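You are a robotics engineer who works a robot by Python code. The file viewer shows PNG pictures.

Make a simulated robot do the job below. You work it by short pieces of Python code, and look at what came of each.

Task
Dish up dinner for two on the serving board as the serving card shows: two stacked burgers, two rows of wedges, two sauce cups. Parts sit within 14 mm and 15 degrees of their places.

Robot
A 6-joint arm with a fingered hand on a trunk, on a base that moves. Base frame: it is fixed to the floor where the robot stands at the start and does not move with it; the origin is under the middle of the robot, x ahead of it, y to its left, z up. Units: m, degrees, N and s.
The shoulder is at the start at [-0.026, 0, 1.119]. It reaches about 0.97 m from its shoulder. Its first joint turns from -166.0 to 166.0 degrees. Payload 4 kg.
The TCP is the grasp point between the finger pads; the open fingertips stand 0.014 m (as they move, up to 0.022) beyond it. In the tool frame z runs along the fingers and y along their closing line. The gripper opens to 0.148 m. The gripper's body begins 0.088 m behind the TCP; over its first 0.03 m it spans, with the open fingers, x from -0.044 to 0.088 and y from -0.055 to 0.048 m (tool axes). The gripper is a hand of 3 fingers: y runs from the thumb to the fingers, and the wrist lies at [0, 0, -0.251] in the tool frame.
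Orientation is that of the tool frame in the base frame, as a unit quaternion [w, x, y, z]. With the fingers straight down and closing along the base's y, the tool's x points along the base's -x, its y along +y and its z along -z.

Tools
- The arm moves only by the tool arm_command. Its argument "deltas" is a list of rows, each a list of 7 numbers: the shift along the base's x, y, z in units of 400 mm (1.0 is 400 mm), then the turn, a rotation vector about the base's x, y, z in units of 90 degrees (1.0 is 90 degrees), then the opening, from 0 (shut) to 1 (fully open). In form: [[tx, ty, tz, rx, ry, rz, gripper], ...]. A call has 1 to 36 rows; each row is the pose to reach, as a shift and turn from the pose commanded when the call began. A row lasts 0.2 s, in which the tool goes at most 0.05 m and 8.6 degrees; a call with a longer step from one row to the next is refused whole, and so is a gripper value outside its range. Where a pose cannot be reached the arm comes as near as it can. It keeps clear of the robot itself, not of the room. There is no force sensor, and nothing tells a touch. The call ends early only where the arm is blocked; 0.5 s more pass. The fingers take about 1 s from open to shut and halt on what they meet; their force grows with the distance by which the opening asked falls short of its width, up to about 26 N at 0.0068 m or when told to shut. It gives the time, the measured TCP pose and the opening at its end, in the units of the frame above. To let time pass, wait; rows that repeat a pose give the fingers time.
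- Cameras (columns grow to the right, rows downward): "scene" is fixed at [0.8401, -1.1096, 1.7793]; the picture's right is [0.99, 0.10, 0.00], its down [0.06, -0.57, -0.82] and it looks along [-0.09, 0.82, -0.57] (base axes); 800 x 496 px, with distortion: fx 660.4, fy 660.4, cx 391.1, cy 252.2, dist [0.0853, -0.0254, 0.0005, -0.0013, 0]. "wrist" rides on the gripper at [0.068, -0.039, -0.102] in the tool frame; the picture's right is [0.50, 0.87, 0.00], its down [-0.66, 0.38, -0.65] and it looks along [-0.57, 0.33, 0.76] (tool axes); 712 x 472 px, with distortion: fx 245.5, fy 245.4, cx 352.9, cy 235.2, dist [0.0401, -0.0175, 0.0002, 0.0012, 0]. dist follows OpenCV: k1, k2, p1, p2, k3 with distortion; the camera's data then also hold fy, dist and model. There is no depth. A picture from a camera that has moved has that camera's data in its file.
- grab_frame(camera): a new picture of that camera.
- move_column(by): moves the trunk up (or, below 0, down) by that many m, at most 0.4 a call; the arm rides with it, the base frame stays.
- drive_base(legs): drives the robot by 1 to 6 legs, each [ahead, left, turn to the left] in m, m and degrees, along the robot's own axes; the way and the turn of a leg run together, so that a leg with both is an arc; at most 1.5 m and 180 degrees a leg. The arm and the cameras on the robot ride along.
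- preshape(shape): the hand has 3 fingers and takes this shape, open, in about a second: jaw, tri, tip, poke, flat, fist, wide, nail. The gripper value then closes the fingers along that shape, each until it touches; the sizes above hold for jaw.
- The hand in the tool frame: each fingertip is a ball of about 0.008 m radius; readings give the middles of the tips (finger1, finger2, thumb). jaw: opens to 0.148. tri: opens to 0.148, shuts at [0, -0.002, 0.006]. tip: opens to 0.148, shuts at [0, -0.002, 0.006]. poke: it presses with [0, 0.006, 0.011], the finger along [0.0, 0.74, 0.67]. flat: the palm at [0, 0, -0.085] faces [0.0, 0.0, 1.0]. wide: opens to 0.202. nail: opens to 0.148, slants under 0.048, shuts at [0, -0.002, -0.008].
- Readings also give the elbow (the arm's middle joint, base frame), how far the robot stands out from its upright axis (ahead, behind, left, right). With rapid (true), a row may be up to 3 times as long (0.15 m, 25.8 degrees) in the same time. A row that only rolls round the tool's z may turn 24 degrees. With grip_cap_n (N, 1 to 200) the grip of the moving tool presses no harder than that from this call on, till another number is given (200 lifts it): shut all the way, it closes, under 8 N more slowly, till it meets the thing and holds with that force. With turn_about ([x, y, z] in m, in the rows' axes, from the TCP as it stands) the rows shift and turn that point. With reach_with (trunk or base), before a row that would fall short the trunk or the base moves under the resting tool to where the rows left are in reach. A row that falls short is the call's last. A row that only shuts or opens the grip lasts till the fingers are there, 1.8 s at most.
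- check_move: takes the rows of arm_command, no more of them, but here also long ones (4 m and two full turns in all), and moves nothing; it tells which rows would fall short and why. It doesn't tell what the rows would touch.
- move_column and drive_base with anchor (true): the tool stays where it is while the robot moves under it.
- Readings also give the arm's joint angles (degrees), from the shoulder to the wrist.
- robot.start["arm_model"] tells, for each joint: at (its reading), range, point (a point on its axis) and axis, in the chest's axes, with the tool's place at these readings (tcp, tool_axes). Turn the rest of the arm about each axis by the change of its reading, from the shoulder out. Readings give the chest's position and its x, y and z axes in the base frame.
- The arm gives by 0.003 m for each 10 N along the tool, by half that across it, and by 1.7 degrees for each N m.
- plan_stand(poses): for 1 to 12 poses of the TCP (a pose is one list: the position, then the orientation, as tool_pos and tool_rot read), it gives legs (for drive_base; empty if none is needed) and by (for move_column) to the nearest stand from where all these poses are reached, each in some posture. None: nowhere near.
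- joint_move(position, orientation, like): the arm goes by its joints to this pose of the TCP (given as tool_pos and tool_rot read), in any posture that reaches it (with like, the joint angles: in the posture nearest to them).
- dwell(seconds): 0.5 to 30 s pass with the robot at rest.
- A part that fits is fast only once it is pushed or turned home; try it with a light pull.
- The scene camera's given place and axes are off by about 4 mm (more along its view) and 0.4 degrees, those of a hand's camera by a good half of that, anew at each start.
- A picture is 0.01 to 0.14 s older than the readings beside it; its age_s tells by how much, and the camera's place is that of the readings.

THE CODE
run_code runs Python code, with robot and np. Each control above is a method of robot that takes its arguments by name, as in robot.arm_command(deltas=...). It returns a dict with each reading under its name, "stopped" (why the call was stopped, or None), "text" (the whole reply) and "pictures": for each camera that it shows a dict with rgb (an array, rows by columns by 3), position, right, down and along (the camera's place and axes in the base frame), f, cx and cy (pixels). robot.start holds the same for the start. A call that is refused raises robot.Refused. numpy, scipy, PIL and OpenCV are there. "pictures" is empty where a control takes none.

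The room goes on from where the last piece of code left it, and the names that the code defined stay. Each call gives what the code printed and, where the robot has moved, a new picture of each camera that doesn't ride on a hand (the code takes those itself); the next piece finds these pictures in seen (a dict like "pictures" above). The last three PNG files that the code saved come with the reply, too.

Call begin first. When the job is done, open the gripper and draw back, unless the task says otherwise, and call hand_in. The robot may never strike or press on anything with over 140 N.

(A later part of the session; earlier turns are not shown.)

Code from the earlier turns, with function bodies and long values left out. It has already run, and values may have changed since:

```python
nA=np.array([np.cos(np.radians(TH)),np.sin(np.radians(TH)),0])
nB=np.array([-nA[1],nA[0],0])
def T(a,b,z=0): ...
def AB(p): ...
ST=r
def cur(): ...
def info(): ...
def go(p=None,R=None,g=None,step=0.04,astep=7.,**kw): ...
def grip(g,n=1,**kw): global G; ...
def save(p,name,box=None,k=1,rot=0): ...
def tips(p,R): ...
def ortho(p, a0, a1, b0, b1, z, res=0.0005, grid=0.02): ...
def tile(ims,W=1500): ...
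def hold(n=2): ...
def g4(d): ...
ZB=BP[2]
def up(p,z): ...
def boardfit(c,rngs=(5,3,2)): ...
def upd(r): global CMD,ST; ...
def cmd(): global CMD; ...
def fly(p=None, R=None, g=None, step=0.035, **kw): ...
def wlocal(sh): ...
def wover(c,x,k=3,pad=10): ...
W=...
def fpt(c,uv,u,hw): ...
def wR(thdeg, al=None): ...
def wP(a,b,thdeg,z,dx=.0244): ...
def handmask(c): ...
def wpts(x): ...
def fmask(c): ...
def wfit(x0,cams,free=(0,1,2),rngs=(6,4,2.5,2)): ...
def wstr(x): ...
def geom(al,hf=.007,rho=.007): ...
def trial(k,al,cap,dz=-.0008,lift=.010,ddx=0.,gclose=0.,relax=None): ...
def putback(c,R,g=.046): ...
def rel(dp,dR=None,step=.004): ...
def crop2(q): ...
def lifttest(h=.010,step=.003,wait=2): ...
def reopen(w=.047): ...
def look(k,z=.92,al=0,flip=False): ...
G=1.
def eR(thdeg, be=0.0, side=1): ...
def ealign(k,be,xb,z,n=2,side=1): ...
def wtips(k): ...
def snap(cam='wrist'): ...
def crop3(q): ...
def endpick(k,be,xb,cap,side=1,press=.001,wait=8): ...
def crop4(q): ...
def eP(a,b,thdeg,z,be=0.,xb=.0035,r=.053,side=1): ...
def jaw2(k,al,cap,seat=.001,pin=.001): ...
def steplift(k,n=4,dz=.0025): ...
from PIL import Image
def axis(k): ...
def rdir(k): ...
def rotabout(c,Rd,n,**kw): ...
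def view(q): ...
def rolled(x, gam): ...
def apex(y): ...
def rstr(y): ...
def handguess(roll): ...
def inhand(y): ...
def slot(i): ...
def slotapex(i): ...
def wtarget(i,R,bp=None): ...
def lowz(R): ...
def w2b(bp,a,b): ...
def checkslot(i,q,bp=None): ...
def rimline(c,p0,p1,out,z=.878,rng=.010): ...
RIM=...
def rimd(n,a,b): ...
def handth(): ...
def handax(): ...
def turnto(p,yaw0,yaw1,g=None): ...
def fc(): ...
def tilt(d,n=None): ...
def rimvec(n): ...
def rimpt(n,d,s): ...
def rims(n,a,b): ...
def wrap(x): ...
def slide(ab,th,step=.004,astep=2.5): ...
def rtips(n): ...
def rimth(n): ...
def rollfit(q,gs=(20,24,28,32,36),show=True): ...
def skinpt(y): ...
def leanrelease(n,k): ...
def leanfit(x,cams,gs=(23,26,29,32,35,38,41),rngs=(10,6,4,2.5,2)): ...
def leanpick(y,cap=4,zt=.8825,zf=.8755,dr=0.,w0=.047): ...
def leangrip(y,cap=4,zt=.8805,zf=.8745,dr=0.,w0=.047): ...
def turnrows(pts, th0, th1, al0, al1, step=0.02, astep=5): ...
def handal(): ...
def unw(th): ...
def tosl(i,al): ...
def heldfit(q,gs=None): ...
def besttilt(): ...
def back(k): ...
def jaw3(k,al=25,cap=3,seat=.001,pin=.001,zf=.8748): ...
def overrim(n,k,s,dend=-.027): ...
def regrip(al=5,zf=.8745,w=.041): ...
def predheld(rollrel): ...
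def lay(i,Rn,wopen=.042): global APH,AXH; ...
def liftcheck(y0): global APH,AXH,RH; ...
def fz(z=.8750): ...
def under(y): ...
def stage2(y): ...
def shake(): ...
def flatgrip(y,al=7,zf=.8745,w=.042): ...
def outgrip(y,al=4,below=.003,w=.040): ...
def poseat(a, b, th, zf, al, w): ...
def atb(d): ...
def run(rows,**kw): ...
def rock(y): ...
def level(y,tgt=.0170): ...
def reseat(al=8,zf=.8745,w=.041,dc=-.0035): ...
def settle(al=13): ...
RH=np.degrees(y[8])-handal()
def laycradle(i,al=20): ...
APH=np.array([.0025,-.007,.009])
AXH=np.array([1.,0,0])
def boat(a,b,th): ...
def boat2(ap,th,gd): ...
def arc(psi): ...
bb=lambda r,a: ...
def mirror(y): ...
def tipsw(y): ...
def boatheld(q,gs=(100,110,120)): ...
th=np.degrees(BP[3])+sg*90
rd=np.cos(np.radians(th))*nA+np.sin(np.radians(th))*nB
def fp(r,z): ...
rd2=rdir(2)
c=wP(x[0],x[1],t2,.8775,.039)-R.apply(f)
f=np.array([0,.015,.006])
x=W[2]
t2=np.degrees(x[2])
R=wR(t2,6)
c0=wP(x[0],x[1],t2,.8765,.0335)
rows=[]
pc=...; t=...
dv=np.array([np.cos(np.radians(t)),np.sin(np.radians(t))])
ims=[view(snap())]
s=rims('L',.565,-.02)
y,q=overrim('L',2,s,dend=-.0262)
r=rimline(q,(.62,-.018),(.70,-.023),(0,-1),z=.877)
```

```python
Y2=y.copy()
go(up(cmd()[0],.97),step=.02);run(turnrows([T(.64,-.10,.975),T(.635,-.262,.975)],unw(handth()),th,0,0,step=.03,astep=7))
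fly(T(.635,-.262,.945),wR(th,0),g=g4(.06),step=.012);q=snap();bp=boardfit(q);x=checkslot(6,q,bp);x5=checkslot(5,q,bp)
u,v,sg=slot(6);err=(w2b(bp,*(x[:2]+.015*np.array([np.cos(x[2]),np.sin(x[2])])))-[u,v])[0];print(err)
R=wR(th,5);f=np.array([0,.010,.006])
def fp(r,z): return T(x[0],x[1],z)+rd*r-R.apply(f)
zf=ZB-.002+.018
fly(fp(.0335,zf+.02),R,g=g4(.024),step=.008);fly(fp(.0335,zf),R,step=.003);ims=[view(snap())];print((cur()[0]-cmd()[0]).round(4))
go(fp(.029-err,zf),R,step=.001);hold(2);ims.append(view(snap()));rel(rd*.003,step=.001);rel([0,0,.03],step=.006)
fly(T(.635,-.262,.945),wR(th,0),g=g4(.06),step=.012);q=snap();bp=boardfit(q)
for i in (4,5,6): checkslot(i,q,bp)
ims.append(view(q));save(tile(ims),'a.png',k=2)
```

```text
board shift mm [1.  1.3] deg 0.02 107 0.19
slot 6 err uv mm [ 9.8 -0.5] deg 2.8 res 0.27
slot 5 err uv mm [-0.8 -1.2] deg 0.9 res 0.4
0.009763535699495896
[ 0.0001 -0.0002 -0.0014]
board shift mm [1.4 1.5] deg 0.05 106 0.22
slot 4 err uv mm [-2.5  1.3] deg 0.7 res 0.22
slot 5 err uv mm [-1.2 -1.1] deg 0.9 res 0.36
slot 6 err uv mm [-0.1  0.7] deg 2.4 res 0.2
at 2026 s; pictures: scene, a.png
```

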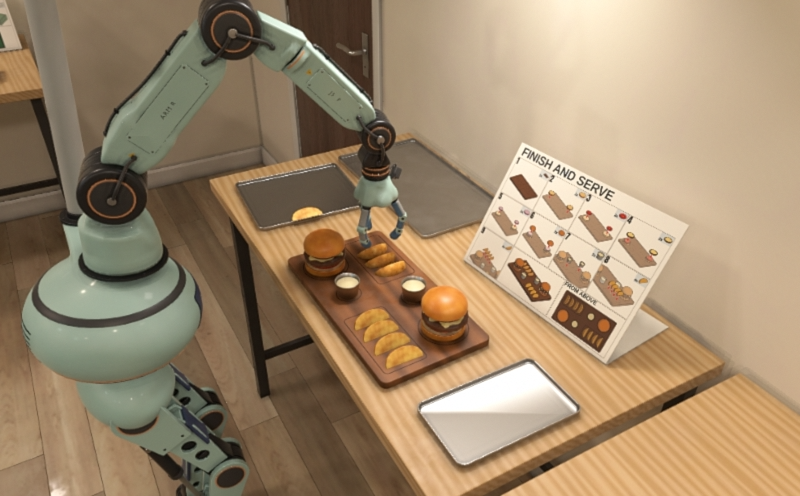

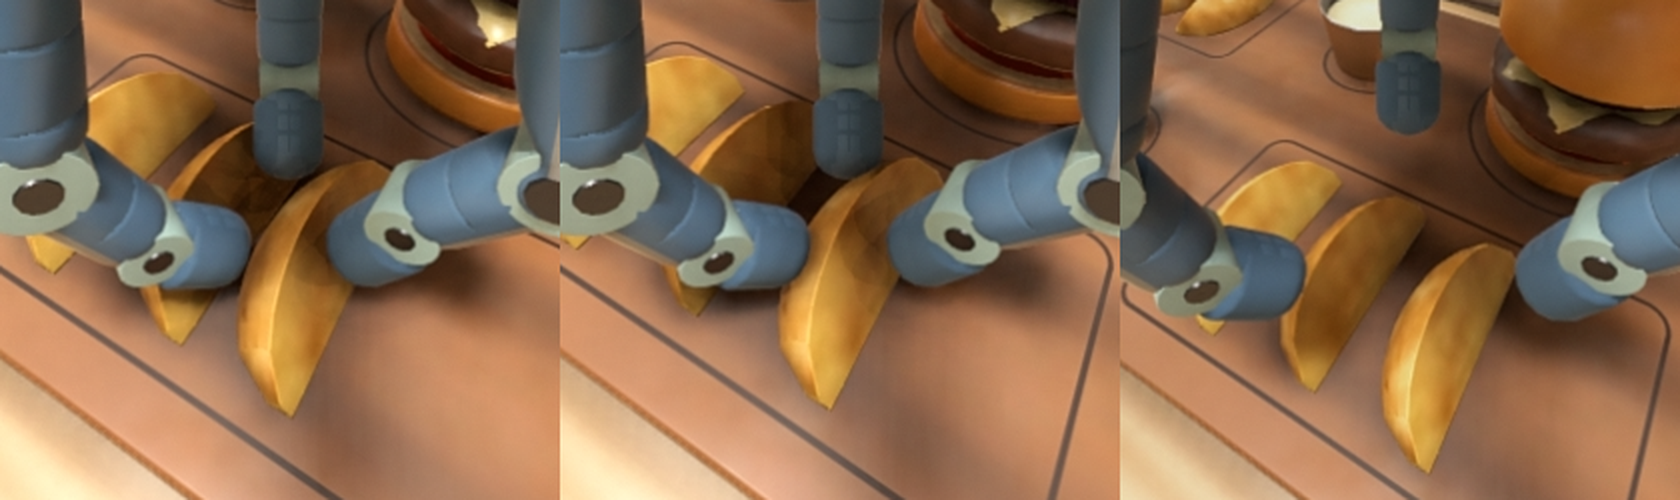

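```python
go(up(cmd()[0],.975),step=.02);ap=apex(Y2)
run(turnrows([T(.64,-.12,.975),wP(ap[0],ap[1],86.4,.96,.025)],unw(handth()),86.4,0,0,step=.03,astep=7))
fly(wP(ap[0],ap[1],86.4,.925,.025),wR(86.4,0),g=g4(.047),step=.012);q=fmask(snap());y,e=wfit(Y2,[q],free=(0,1,2),rngs=(6,4,2.5,2));print(rstr(y),e)
y[2]=np.radians(rimth('L'));dr=max(rimd('L',*apex(y)[:2])-.0138,-.0015)
ap=apex(y);zt,zf=.8825,.8752;A=np.arcsin((zt-zf)/.0385);R=wR(rimth('L'),np.degrees(A))
c=wP(ap[0],ap[1],rimth('L'),zt-.0257*np.sin(A)+.006*np.cos(A),-.0065+.0257*np.cos(A)+.006*np.sin(A)+dr)
fly(up(c,.912),R,step=.012);fly(up(c,c[2]+.008),R,step=.006);go(c,R,step=.003);hold(2);print(rtips('L'))
dz=.8838-tips(*cur())[2,2]
if abs(dz)>.001: rel([0,0,dz*.7],step=.002);hold(2);print(rtips('L'))
ims=[view(snap())];grip(g4(.039),n=2,grip_cap_n=4);grip(0,n=1);hold(8);print(ST['grip_width'],ST['fingertips'],rtips('L'))
q=fmask(snap());ims.append(view(q));y=heldfit(q,(-20,-5,10));print('under',under(y),'apex rimd',rimd('L',*apex(y)[:2]));save(tile(ims,1200),'a.png',k=2);save(wover(q,y,k=3,pad=30),'b.png')
```

```text
apex [ 0.5618 -0.0275  0.8862] th 85.9 roll 35.0 pitch 0.0 skin z 0.8690 0.3440789928931375
([[-0.0218, 0.5344, 0.8758], [-0.0216, 0.588, 0.875], [0.0244, 0.5616, 0.8836]], 0.048)
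0.0335 [[0.019, 0.0107, 0.0049], [-0.0175, 0.0108, 0.0053], [0.0, -0.0246, 0.0047]] ([[-0.017, 0.5427, 0.8773], [-0.0172, 0.5792, 0.8768], [0.0175, 0.5618, 0.8841]], 0.0335)
[(6, 0.23), (2, 0.26), (6, 0.23)] apex [ 0.5592 -0.0303  0.8789] th 88.5 roll 5.9 pitch 0.0 skin z 0.8758
under -0.0012947220975512153 apex rimd 0.01594270119006786
at 2042 s; pictures: scene, a.png, b.png
```

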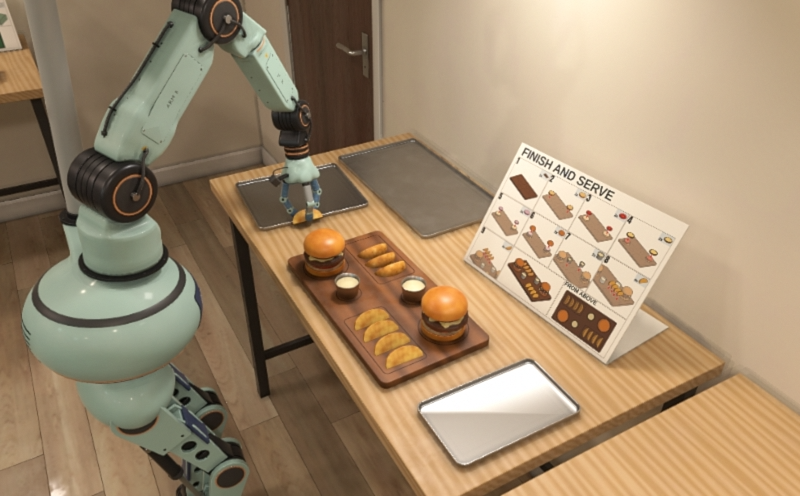

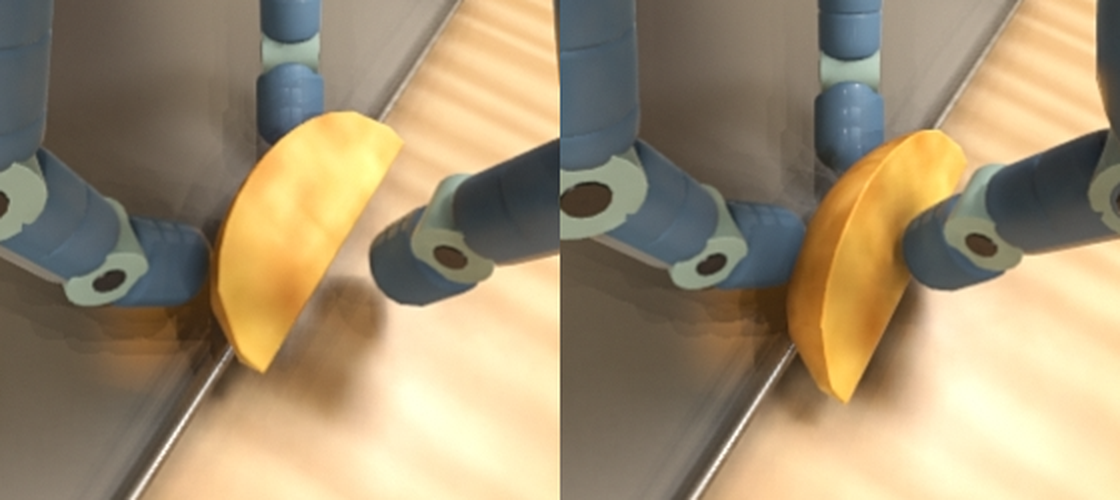

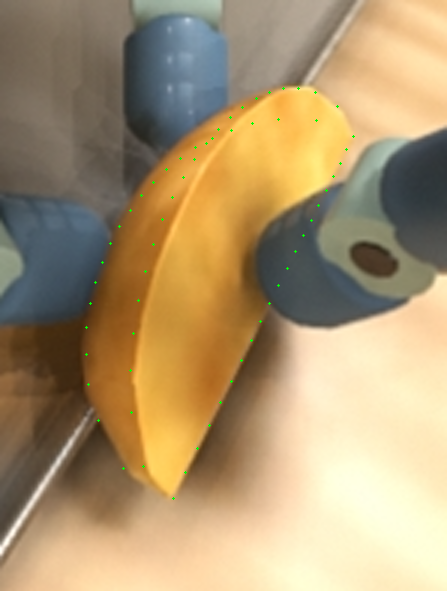

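```python
rel(rimvec('L')*.0005+[0,0,.001],step=.001);hold(2)
y=reseat(al=8,zf=.8740,dc=-.0042)
```

```text
([[-0.0172, 0.5386, 0.8744], [-0.0171, 0.5841, 0.8751], [0.0229, 0.5611, 0.8799]], 0.0404)
[(-33, 0.39), (-33, 0.4), (-33, 0.39), (-33, 0.43)] apex [ 0.5567 -0.0311  0.8696] th 87.4 roll -32.7 pitch 0.0 skin z 0.8858
rimd 0.01683686441331347 under 0.011092432087842274
at 2047 s; pictures: scene, a.png, b.png
```

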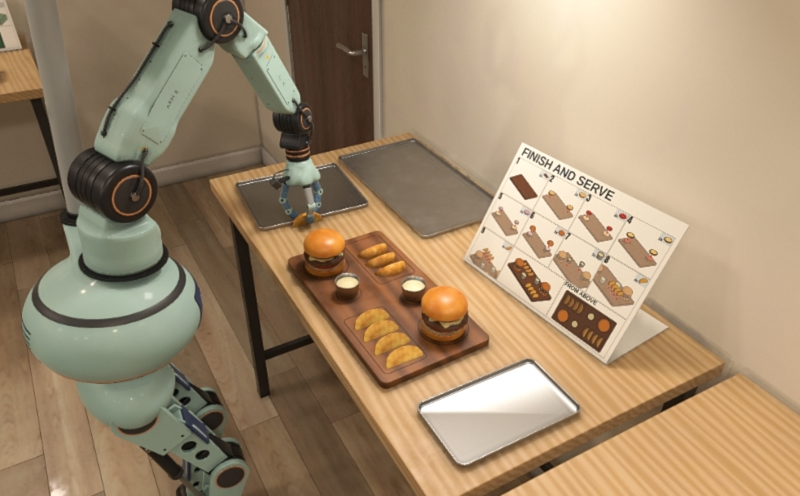

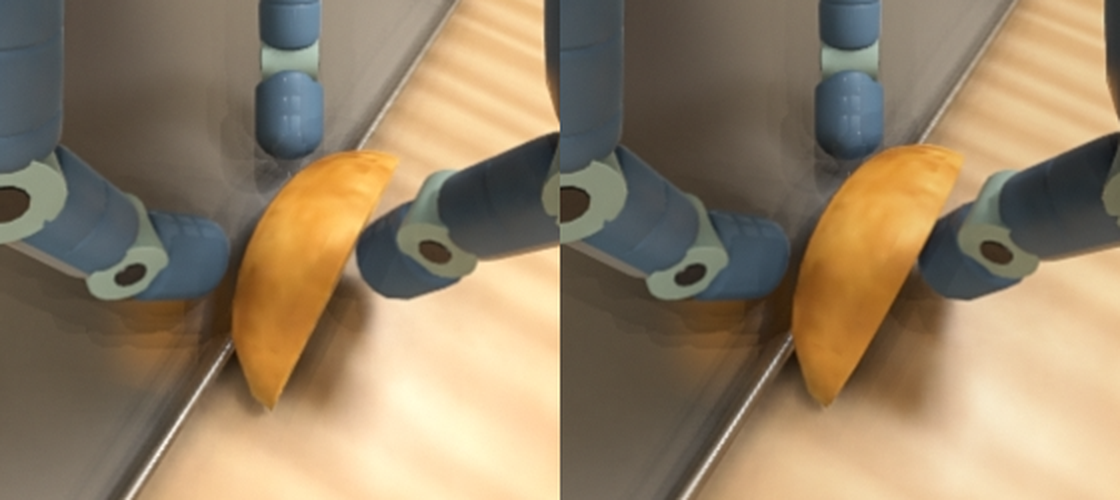

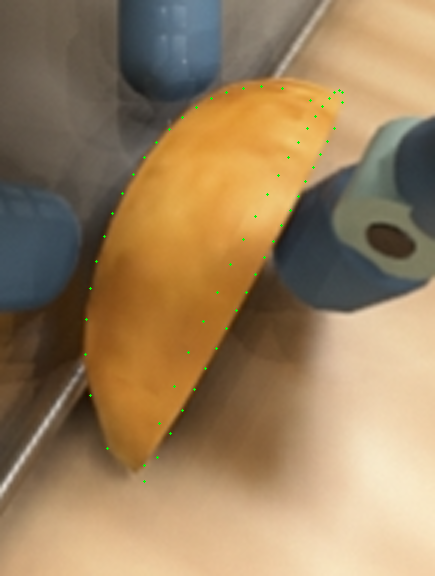

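```python
s=rims('L',*apex(y)[:2])+.001;al=14
c,R=poseat(*rimpt('L',-.0035,s),rimth('L'),.8745,al,.041);go(c,R,step=.002,astep=2);hold(2);print(rtips('L'));ims=[view(snap())]
c,R=poseat(*rimpt('L',-.0052,s),rimth('L'),.8745,al,.035);go(c,R,g=g4(.035),step=.0005);hold(3);fz(.8748);print(rtips('L'))
q=fmask(snap());y=heldfit(q,(-28,-20,-10));print('rimd',rimd('L',*apex(y)[:2]),'under',under(y))
if np.degrees(y[8])<-27:
    rel(-rimvec('L')*.0015,step=.001);hold(2);q=fmask(snap());y=heldfit(q,(-28,-20,-10));print('under',under(y),rtips('L'))
ims.append(view(q))
if under(y)>.004:
    grip(0,n=1,grip_cap_n=4);hold(8);print(ST['grip_width'],ST['fingertips'],rtips('L'))
    q=fmask(snap());ims.append(view(q));y=heldfit(q,(-25,-15));print('under',under(y))
save(tile(ims),'a.png',k=2);save(wover(q,y,k=3,pad=30),'b.png')
ok=G==0 and under(y)>.003 and liftcheck(y);print(ok)
```

```text
([[-0.0155, 0.5354, 0.8757], [-0.0154, 0.5809, 0.8764], [0.0239, 0.5578, 0.8851]], 0.0404)
([[-0.0182, 0.5358, 0.875], [-0.0187, 0.5793, 0.8745], [0.0183, 0.5572, 0.8841]], 0.0341)
[(-23, 0.22), (-23, 0.21), (-23, 0.22)] apex [ 0.5584 -0.0299  0.8715] th 88.4 roll -23.1 pitch 0.0 skin z 0.8833
rimd 0.01554508690551908 under 0.008561820235682527
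0.024 [[0.009, 0.0066, 0.0042], [-0.01, 0.0071, 0.0042], [-0.0003, -0.0224, 0.0051]] ([[-0.013, 0.549, 0.8776], [-0.0135, 0.568, 0.8774], [0.0154, 0.5585, 0.8836]], 0.024)
[(-20, 0.55), (-20, 0.59)] apex [ 0.5572 -0.0257  0.8775] th 85.6 roll -19.7 pitch 0.0 skin z 0.8876
under 0.010145663542618144
0.0241 [[0.009, 0.0066, 0.0042], [-0.01, 0.0071, 0.0042], [-0.0003, -0.0224, 0.0051]]
0.0241 [[0.009, 0.0066, 0.0042], [-0.01, 0.0071, 0.0042], [-0.0003, -0.0224, 0.0051]]
[(-21, 0.6), (-21, 0.58)] apex [ 0.5553 -0.0255  0.8899] th 85.6 roll -21.5 pitch 0.0 skin z 0.9009
[  0.4 -17.1  10. ] [  0.5 -16.8  10.3] [ 1.     0.018 -0.002] -35.46387998603379
True
at 2059 s; pictures: scene, a.png, b.png, c.png
```

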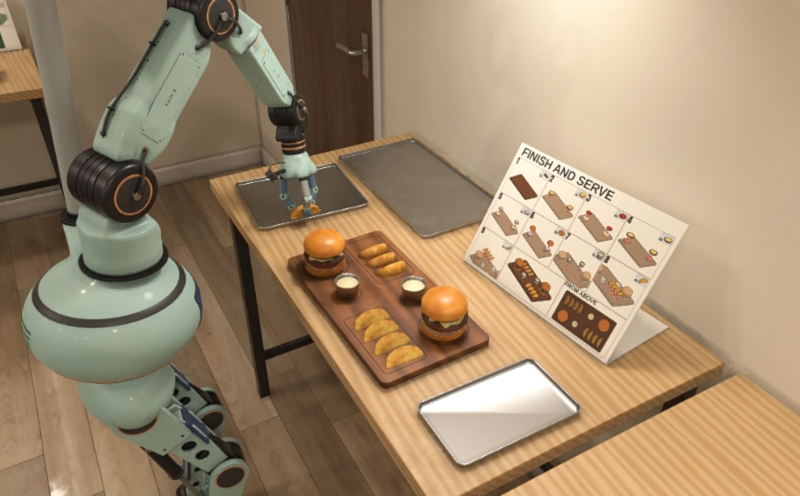

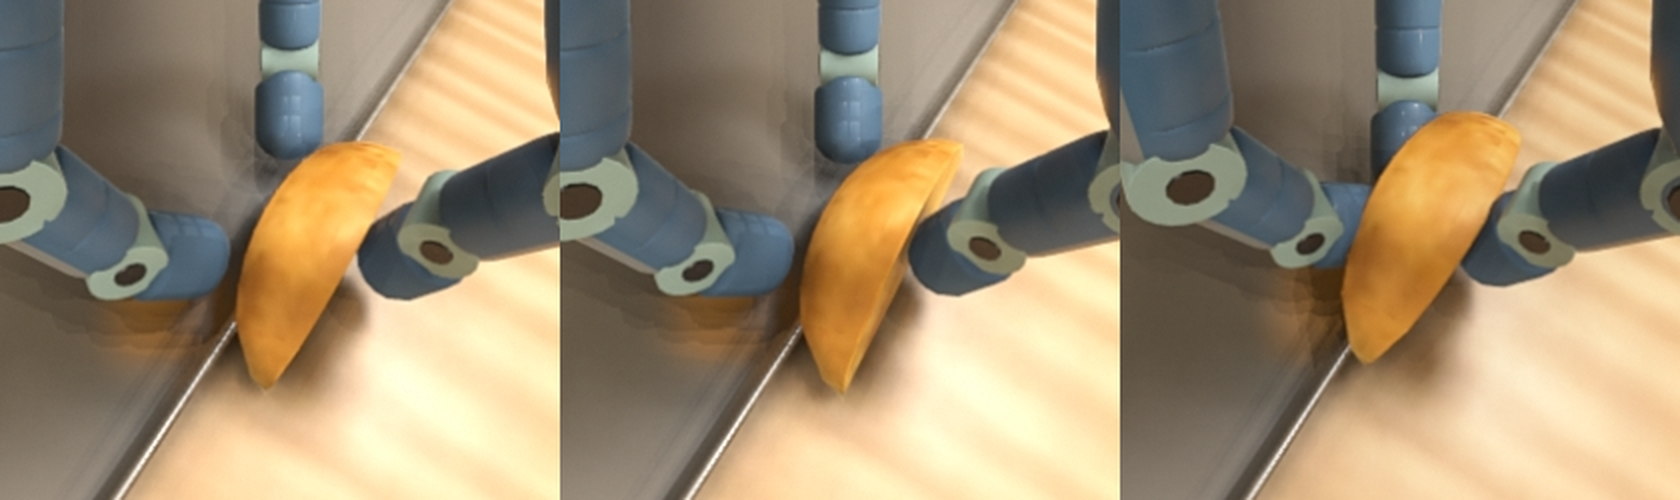

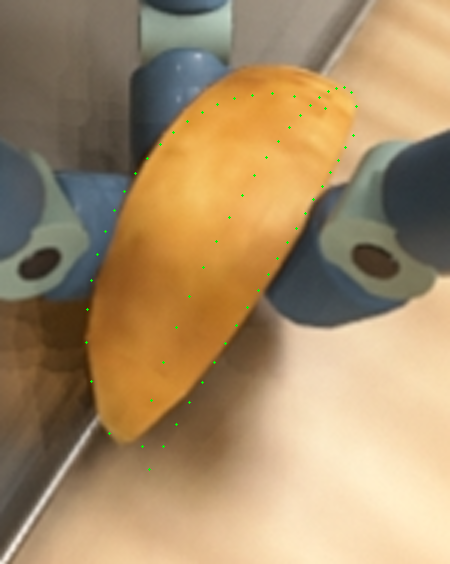

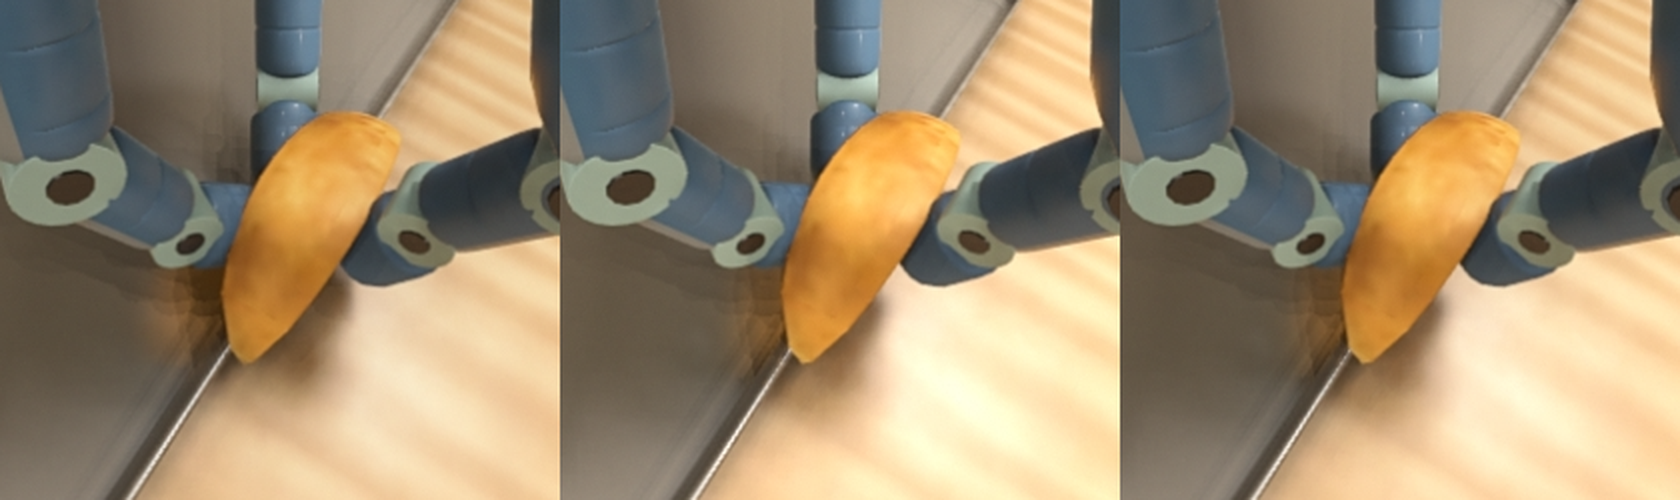

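```python
def cradlefit(q):
    global APH,AXH,RH
    res=[];AXH=np.array([1.,0,0])
    for rh in (-66,-58):
      for ap in ([.001,-.0115,.011],[.001,-.009,.010],[.001,-.012,.014]):
        APH=np.array(ap);RH=rh
        try: y,e=wfit(predheld(RH),[q],free=(0,1,2,3,8),rngs=(8,6,4,3,2));res.append((e,y));print(rstr(y),round(e,2),(inhand(y)[0]*1000).round(1))
        except ValueError: pass
    y=min(res,key=lambda o:o[0])[1];APH,AXH=inhand(y);RH=np.degrees(y[8])-handal();print(APH,AXH,RH);return y
rel([0,0,.015],step=.004);rel(-rimvec('L')*.04,step=.008);hold(2);q=fmask(snap());y=cradlefit(q);ims=[wover(q,y,k=3,pad=30)]
Rn=tosl(7,20);q=fmask(snap());ims.append(wover(q,predheld(RH),k=3,pad=30));save(tile(ims),'b.png',k=1.3)
```

```text
apex [0.5609 0.0203 0.9013] th 88.4 roll -54.4 pitch 0.0 skin z 0.9257 0.21 [-0.3 -8.9 10.1]
apex [0.5609 0.0203 0.9013] th 88.4 roll -54.4 pitch 0.0 skin z 0.9257 0.19 [-0.3 -8.9 10.1]
apex [0.5609 0.0203 0.9013] th 88.4 roll -54.5 pitch 0.0 skin z 0.9257 0.19 [-0.3 -8.9 10.1]
apex [0.5609 0.0203 0.9013] th 88.4 roll -54.3 pitch 0.0 skin z 0.9257 0.22 [-0.3 -8.9 10. ]
apex [0.561  0.0204 0.9013] th 88.5 roll -54.5 pitch 0.0 skin z 0.9257 0.19 [-0.3 -8.8 10.1]
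apex [0.5609 0.0203 0.9013] th 88.4 roll -54.4 pitch 0.0 skin z 0.9257 0.21 [-0.3 -8.9 10.1]
[-0.00030806 -0.00886008  0.01008304] [ 0.99951493 -0.02990177  0.00870578] -68.50157576867475
0.0237 [[0.0092, 0.0068, 0.0041], [-0.01, 0.0071, 0.0042], [0.0004, -0.0211, 0.0053]]
at 2074 s; pictures: scene, b.png
```

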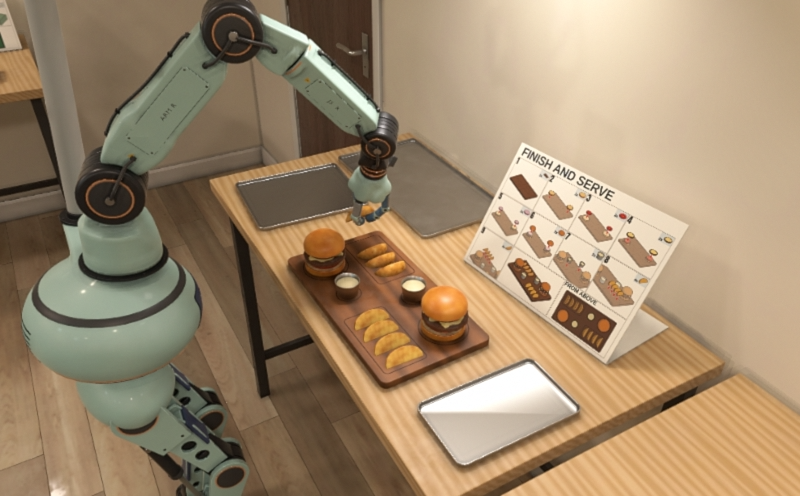

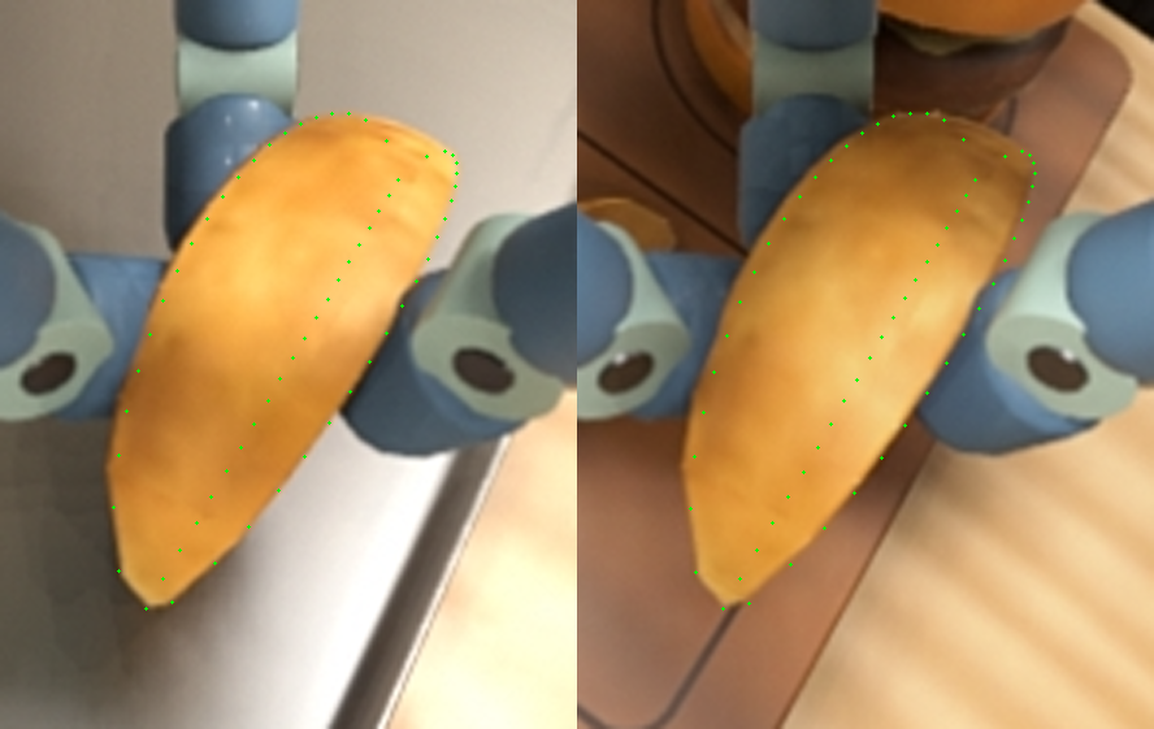

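```python
laycradle(7)
```

```text
board shift mm [2.7 1.6] deg 0.17 64 0.49
0.0237 [[0.0092, 0.0068, 0.0041], [-0.01, 0.0071, 0.0042], [0.0004, -0.0211, 0.0053]]
[[0.6455, -0.2085, 0.8907], [0.6263, -0.2095, 0.8905], [0.6357, -0.1822, 0.8991]]
[[0.6568, -0.2123, 0.8869], [0.6174, -0.2139, 0.887], [0.6359, -0.1822, 0.8981]]
[[0.6586, -0.217, 0.8879], [0.6141, -0.2191, 0.8876], [0.6356, -0.1823, 0.9016]]
[[0.662, -0.2224, 0.8874], [0.6142, -0.2234, 0.888], [0.6368, -0.1836, 0.9018]]
[[0.6633, -0.2241, 0.8889], [0.6099, -0.2273, 0.8885], [0.6361, -0.1818, 0.9044]]
at 2086 s; pictures: scene, a.png
```

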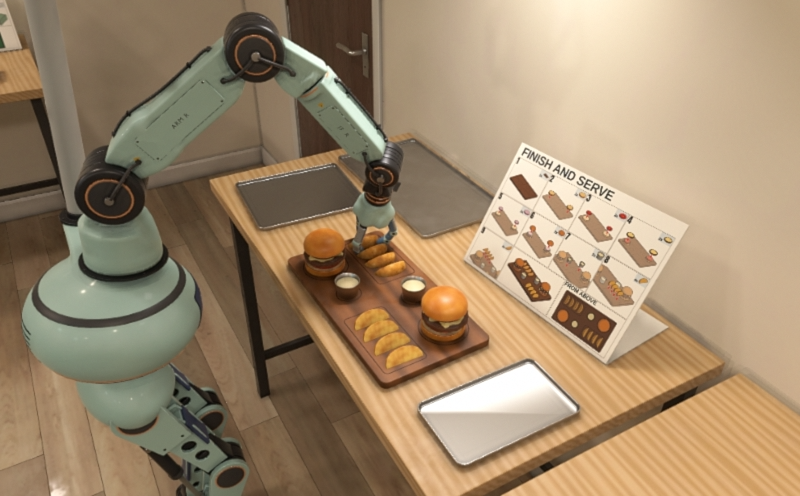

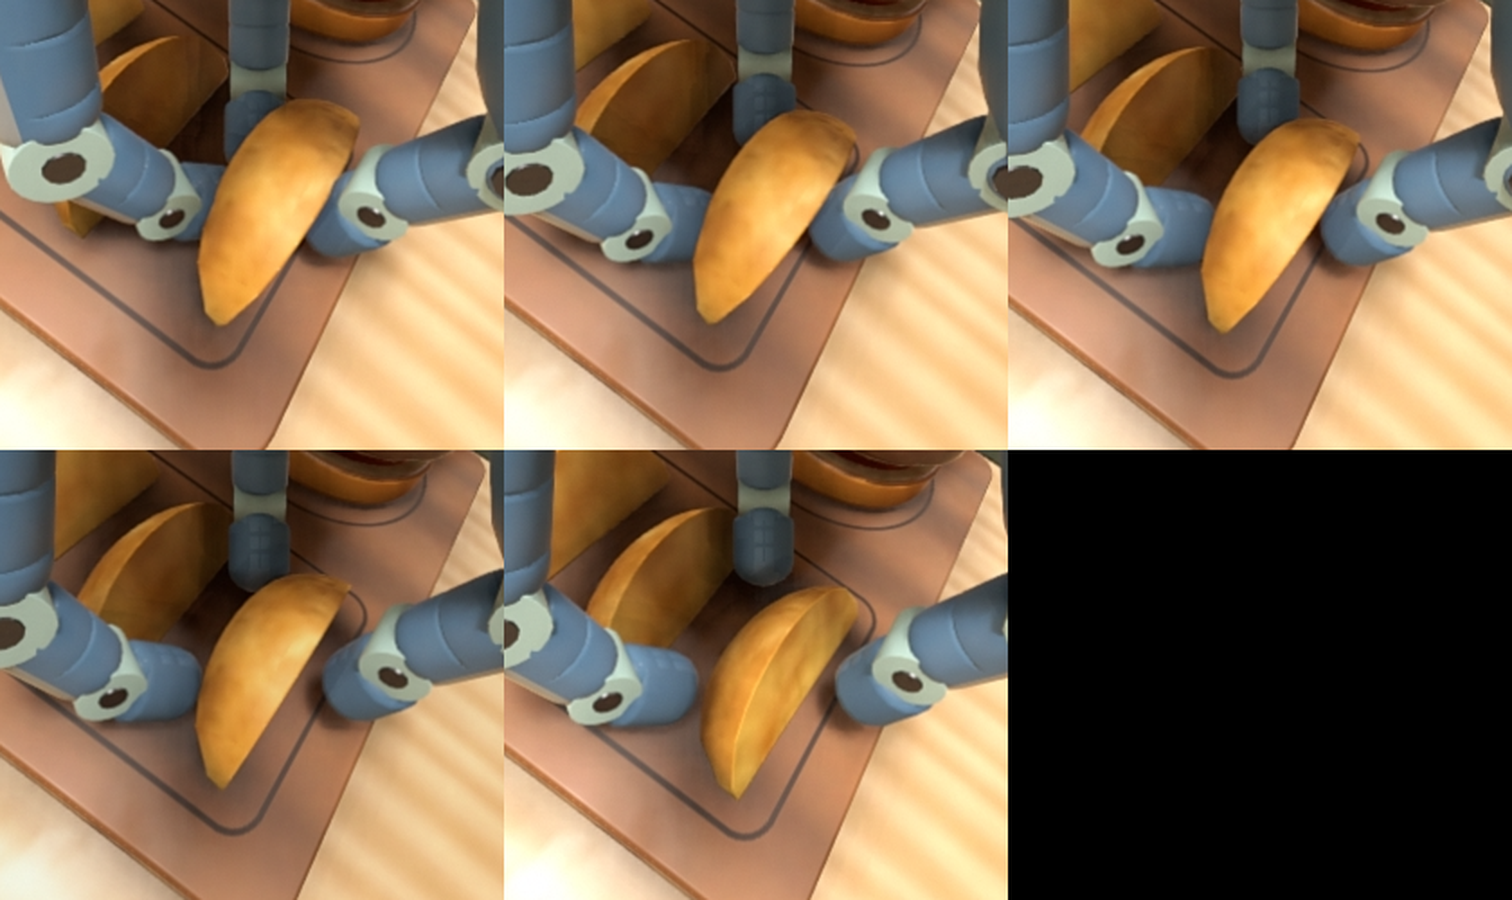

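```python
rel([0,0,.045],step=.007);go(up(cmd()[0],1.0),wR(th,0),step=.02);fly(T(.635,-.25,1.0),wR(th,0),g=g4(.07));q=snap();bp=boardfit(q)
for i in range(4,8): checkslot(i,q,bp)
save(ortho(q,.57,.71,-.38,-.15,ZB,res=.0003),'a.png')
go(T(.62,-.28,1.06),step=.03);run(turnrows([T(.56,-.39,1.10)],unw(handth()),120,0,0,step=.03,astep=7));fly(T(.575,-.39,1.12),wR(120,0),g=1.)
qo=snap();bp=boardfit(qo)
for i in range(4): checkslot(i,qo,bp)
save(ortho(qo,.43,.73,-.66,-.13,ZB,res=.0005,grid=0),'b.png')
Image.fromarray(qo['rgb'][::-1,::-1]).resize((1424,944),Image.LANCZOS).save('w.png')
```

```text
board shift mm [1.8 2.1] deg 0.03 110 0.19
slot 4 err uv mm [-2.3  1.3] deg 0.7 res 0.22
slot 5 err uv mm [-1.1 -1. ] deg 1.1 res 0.2
slot 6 err uv mm [-0.1  0.9] deg 2.4 res 0.2
slot 7 err uv mm [-2.3 -0.6] deg -2.5 res 0.2
board shift mm [ 0.3 -0.6] deg 0.06 123 0.21
slot 0 err uv mm [1.4 0.2] deg 0.6 res 0.17
Traceback (most recent call last):
  File "code197", line 6, in <module>
    for i in range(4): checkslot(i,qo,bp)
                       ~~~~~~~~~^^^^^^^^^
  File "code109", line 8, in checkslot
    x,e=wfit(PL.get(i,x),[fmask(q)],rngs=(12,8,5,3,2));PL[i]=x
        ~~~~^^^^^^^^^^^^^^^^^^^^^^^^^^^^^^^^^^^^^^^^^^
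  File "code71", line 31, in wfit
    s=least_squares(res,x[free],loss='soft_l1',f_scale=.5,x_scale=np.array([.001,.001,.02,.001,.001,.001,.02,.01,.02,.02])[free]);x[free]=s.x
  File "code71", line 30, in res
    xx=x.copy();xx[free]=y;X=wpts(xx);return np.concatenate([((proj(c,X[i]*(1-w)+X[j]*w)-o)*n).sum(1) for c,i,j,w,o,n in obs])
                                             ~~~~~~~~~~~~~~^^^^^^^^^^^^^^^^^^^^^^^^^^^^^^^^^^^^^^^^^^^^^^^^^^^^^^^^^^^^^^^^^^^
ValueError: need at least one array to concatenate
at 2100 s; pictures: scene, a.png
```

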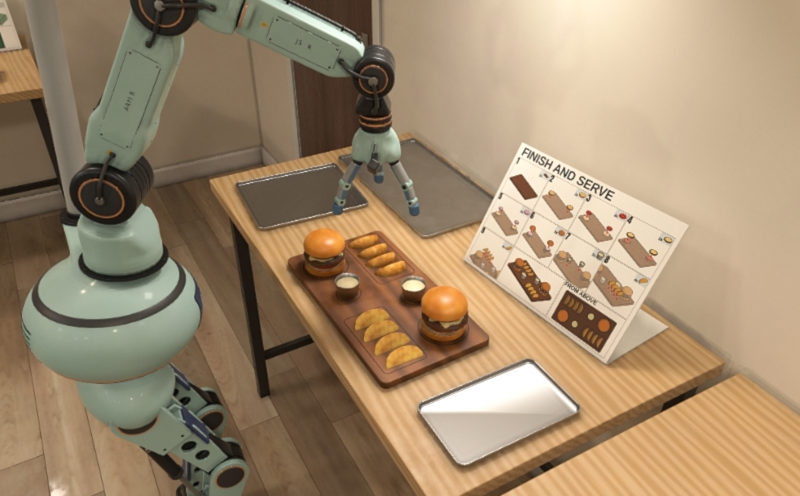

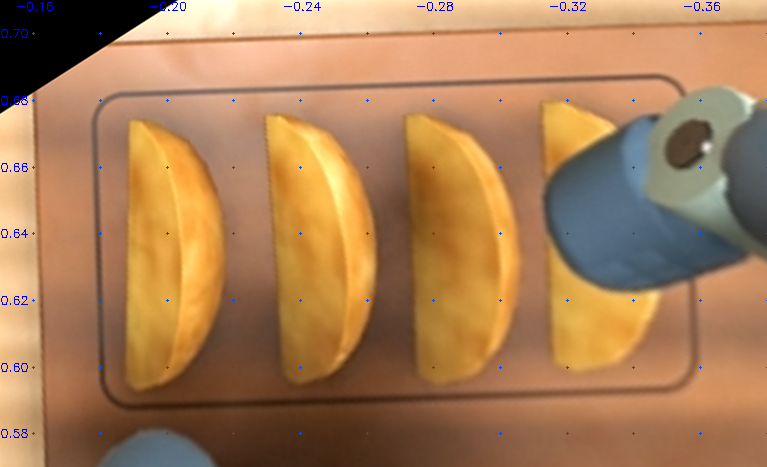

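```python
fly(T(.53,-.50,1.08),wR(92,0),g=1.);q=snap();bp=boardfit(q)
for i in range(4):
    try: checkslot(i,q,bp)
    except ValueError: print(i,'not seen')
fly(T(.50,-.43,1.16),wR(115,0),g=1.);qo=snap()
save(ortho(qo,.43,.73,-.66,-.13,ZB,res=.0005,grid=0),'b.png')
Image.fromarray(qo['rgb'][::-1,::-1]).resize((1424,944),Image.LANCZOS).save('w.png')
s0=robot.start['pictures']['scene']['rgb'];s1=snap('scene')['rgb']
save(np.vstack([s0[120:480,190:710],s1[120:480,190:710]]),'s.png',k=1.8)
```

```text
board shift mm [0.5 0. ] deg 0.01 156 0.2
slot 0 err uv mm [1.3 0.9] deg 0.6 res 0.18
slot 1 err uv mm [-0.8 -0.3] deg 0.1 res 0.19
slot 2 err uv mm [0.3 0.5] deg 0.8 res 0.2
slot 3 err uv mm [0.9 2.9] deg -2.7 res 0.2
at 2103 s; pictures: scene, b.png, w.png, s.png
```

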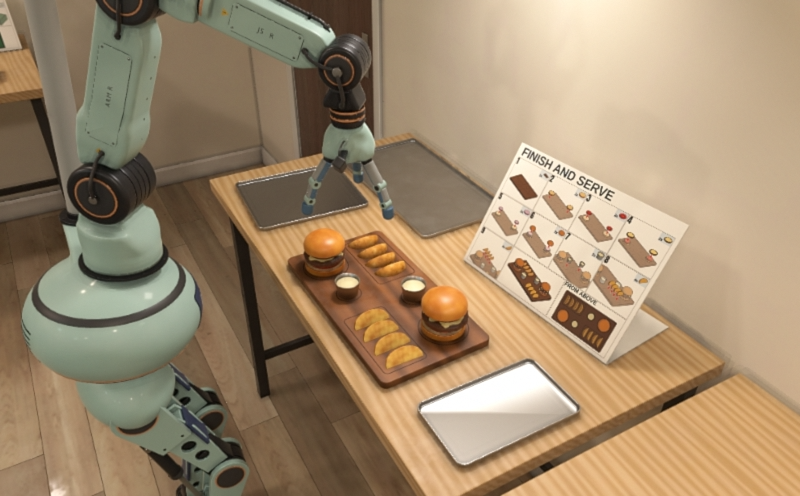

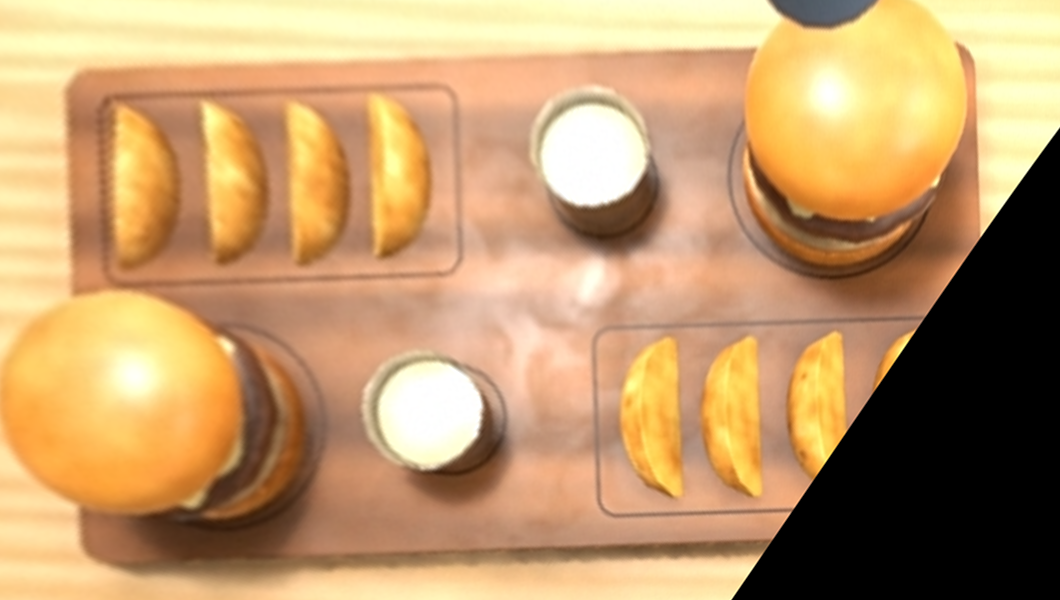

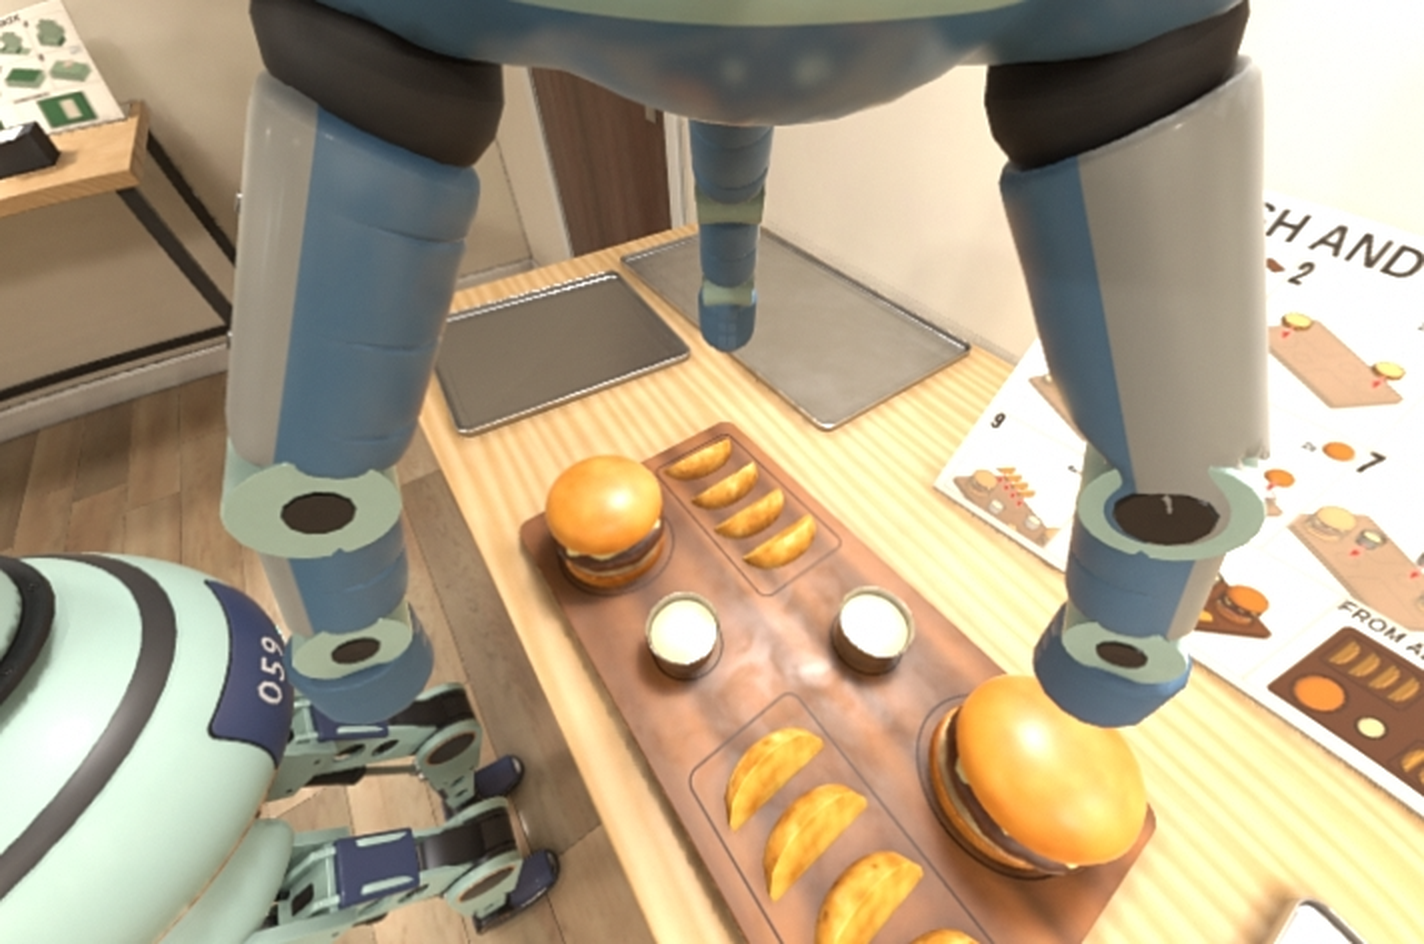

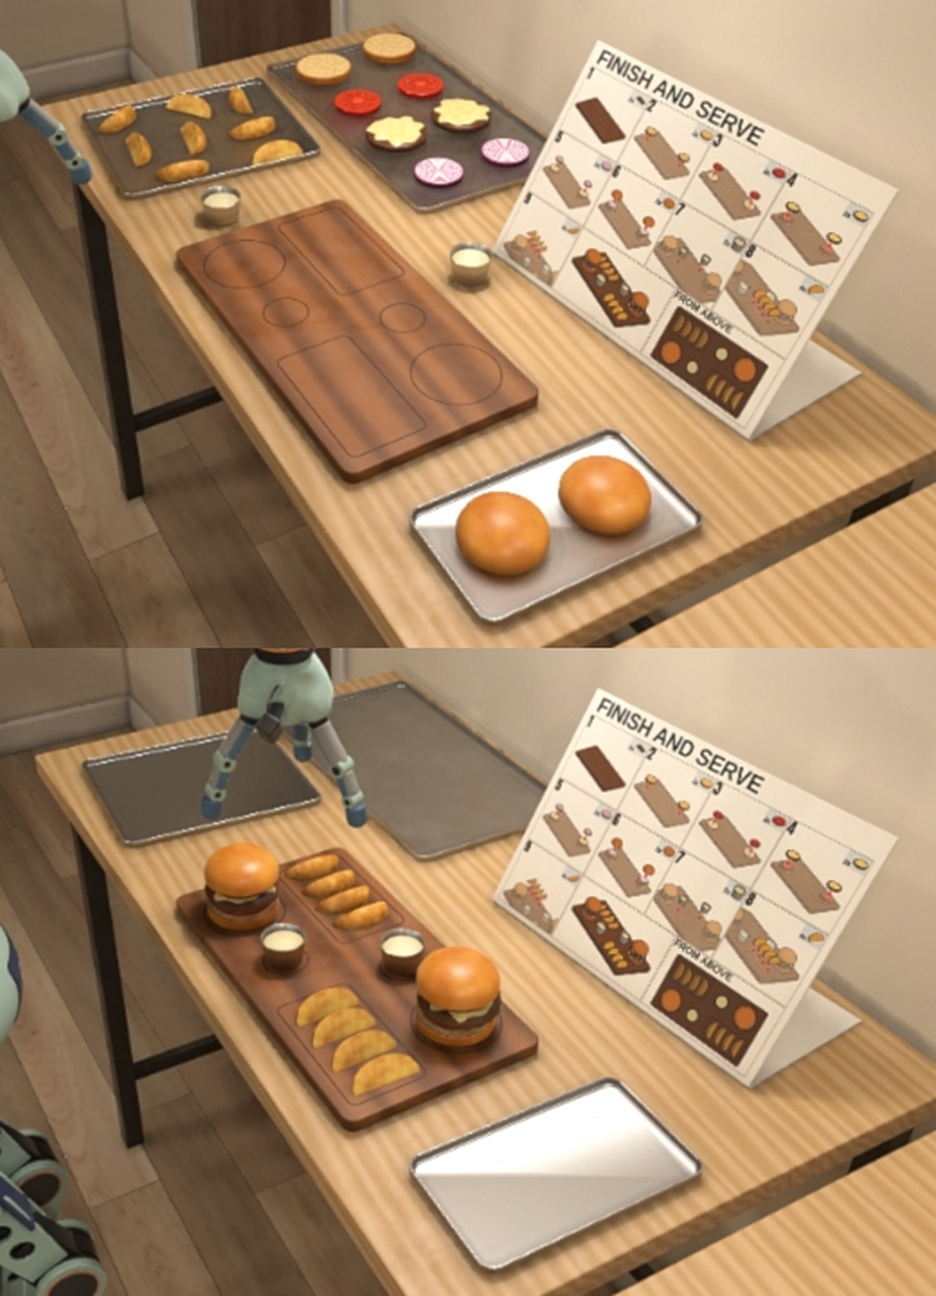

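```python
fly(T(.60,-.56,1.09),wR(65,-12),g=1.);q=snap()
Image.fromarray(q['rgb'][::-1,::-1][120:420,180:560]).resize((1330,1050),Image.LANCZOS).save('w.png')
go(T(.56,-.45,1.16),wR(90,0));fly(T(.47,-.05,1.16),wR(90,0),g=1.);upd(robot.dwell(seconds=5));info()
save(snap('scene')['rgb'][200:400,270:510],'s.png',k=5)
```

```text
t 2115.4 tcpAB [ 0.4713 -0.0504  1.159 ] rot [-0.1  0.1 -0. ] w 0.1477 J [-19.3, -7.4, 0.0, 117.4, -2.2, 64.6, -69.9] base [ 0.15  -0.158] -0.3
at 2115 s; pictures: scene, w.png, s.png
```

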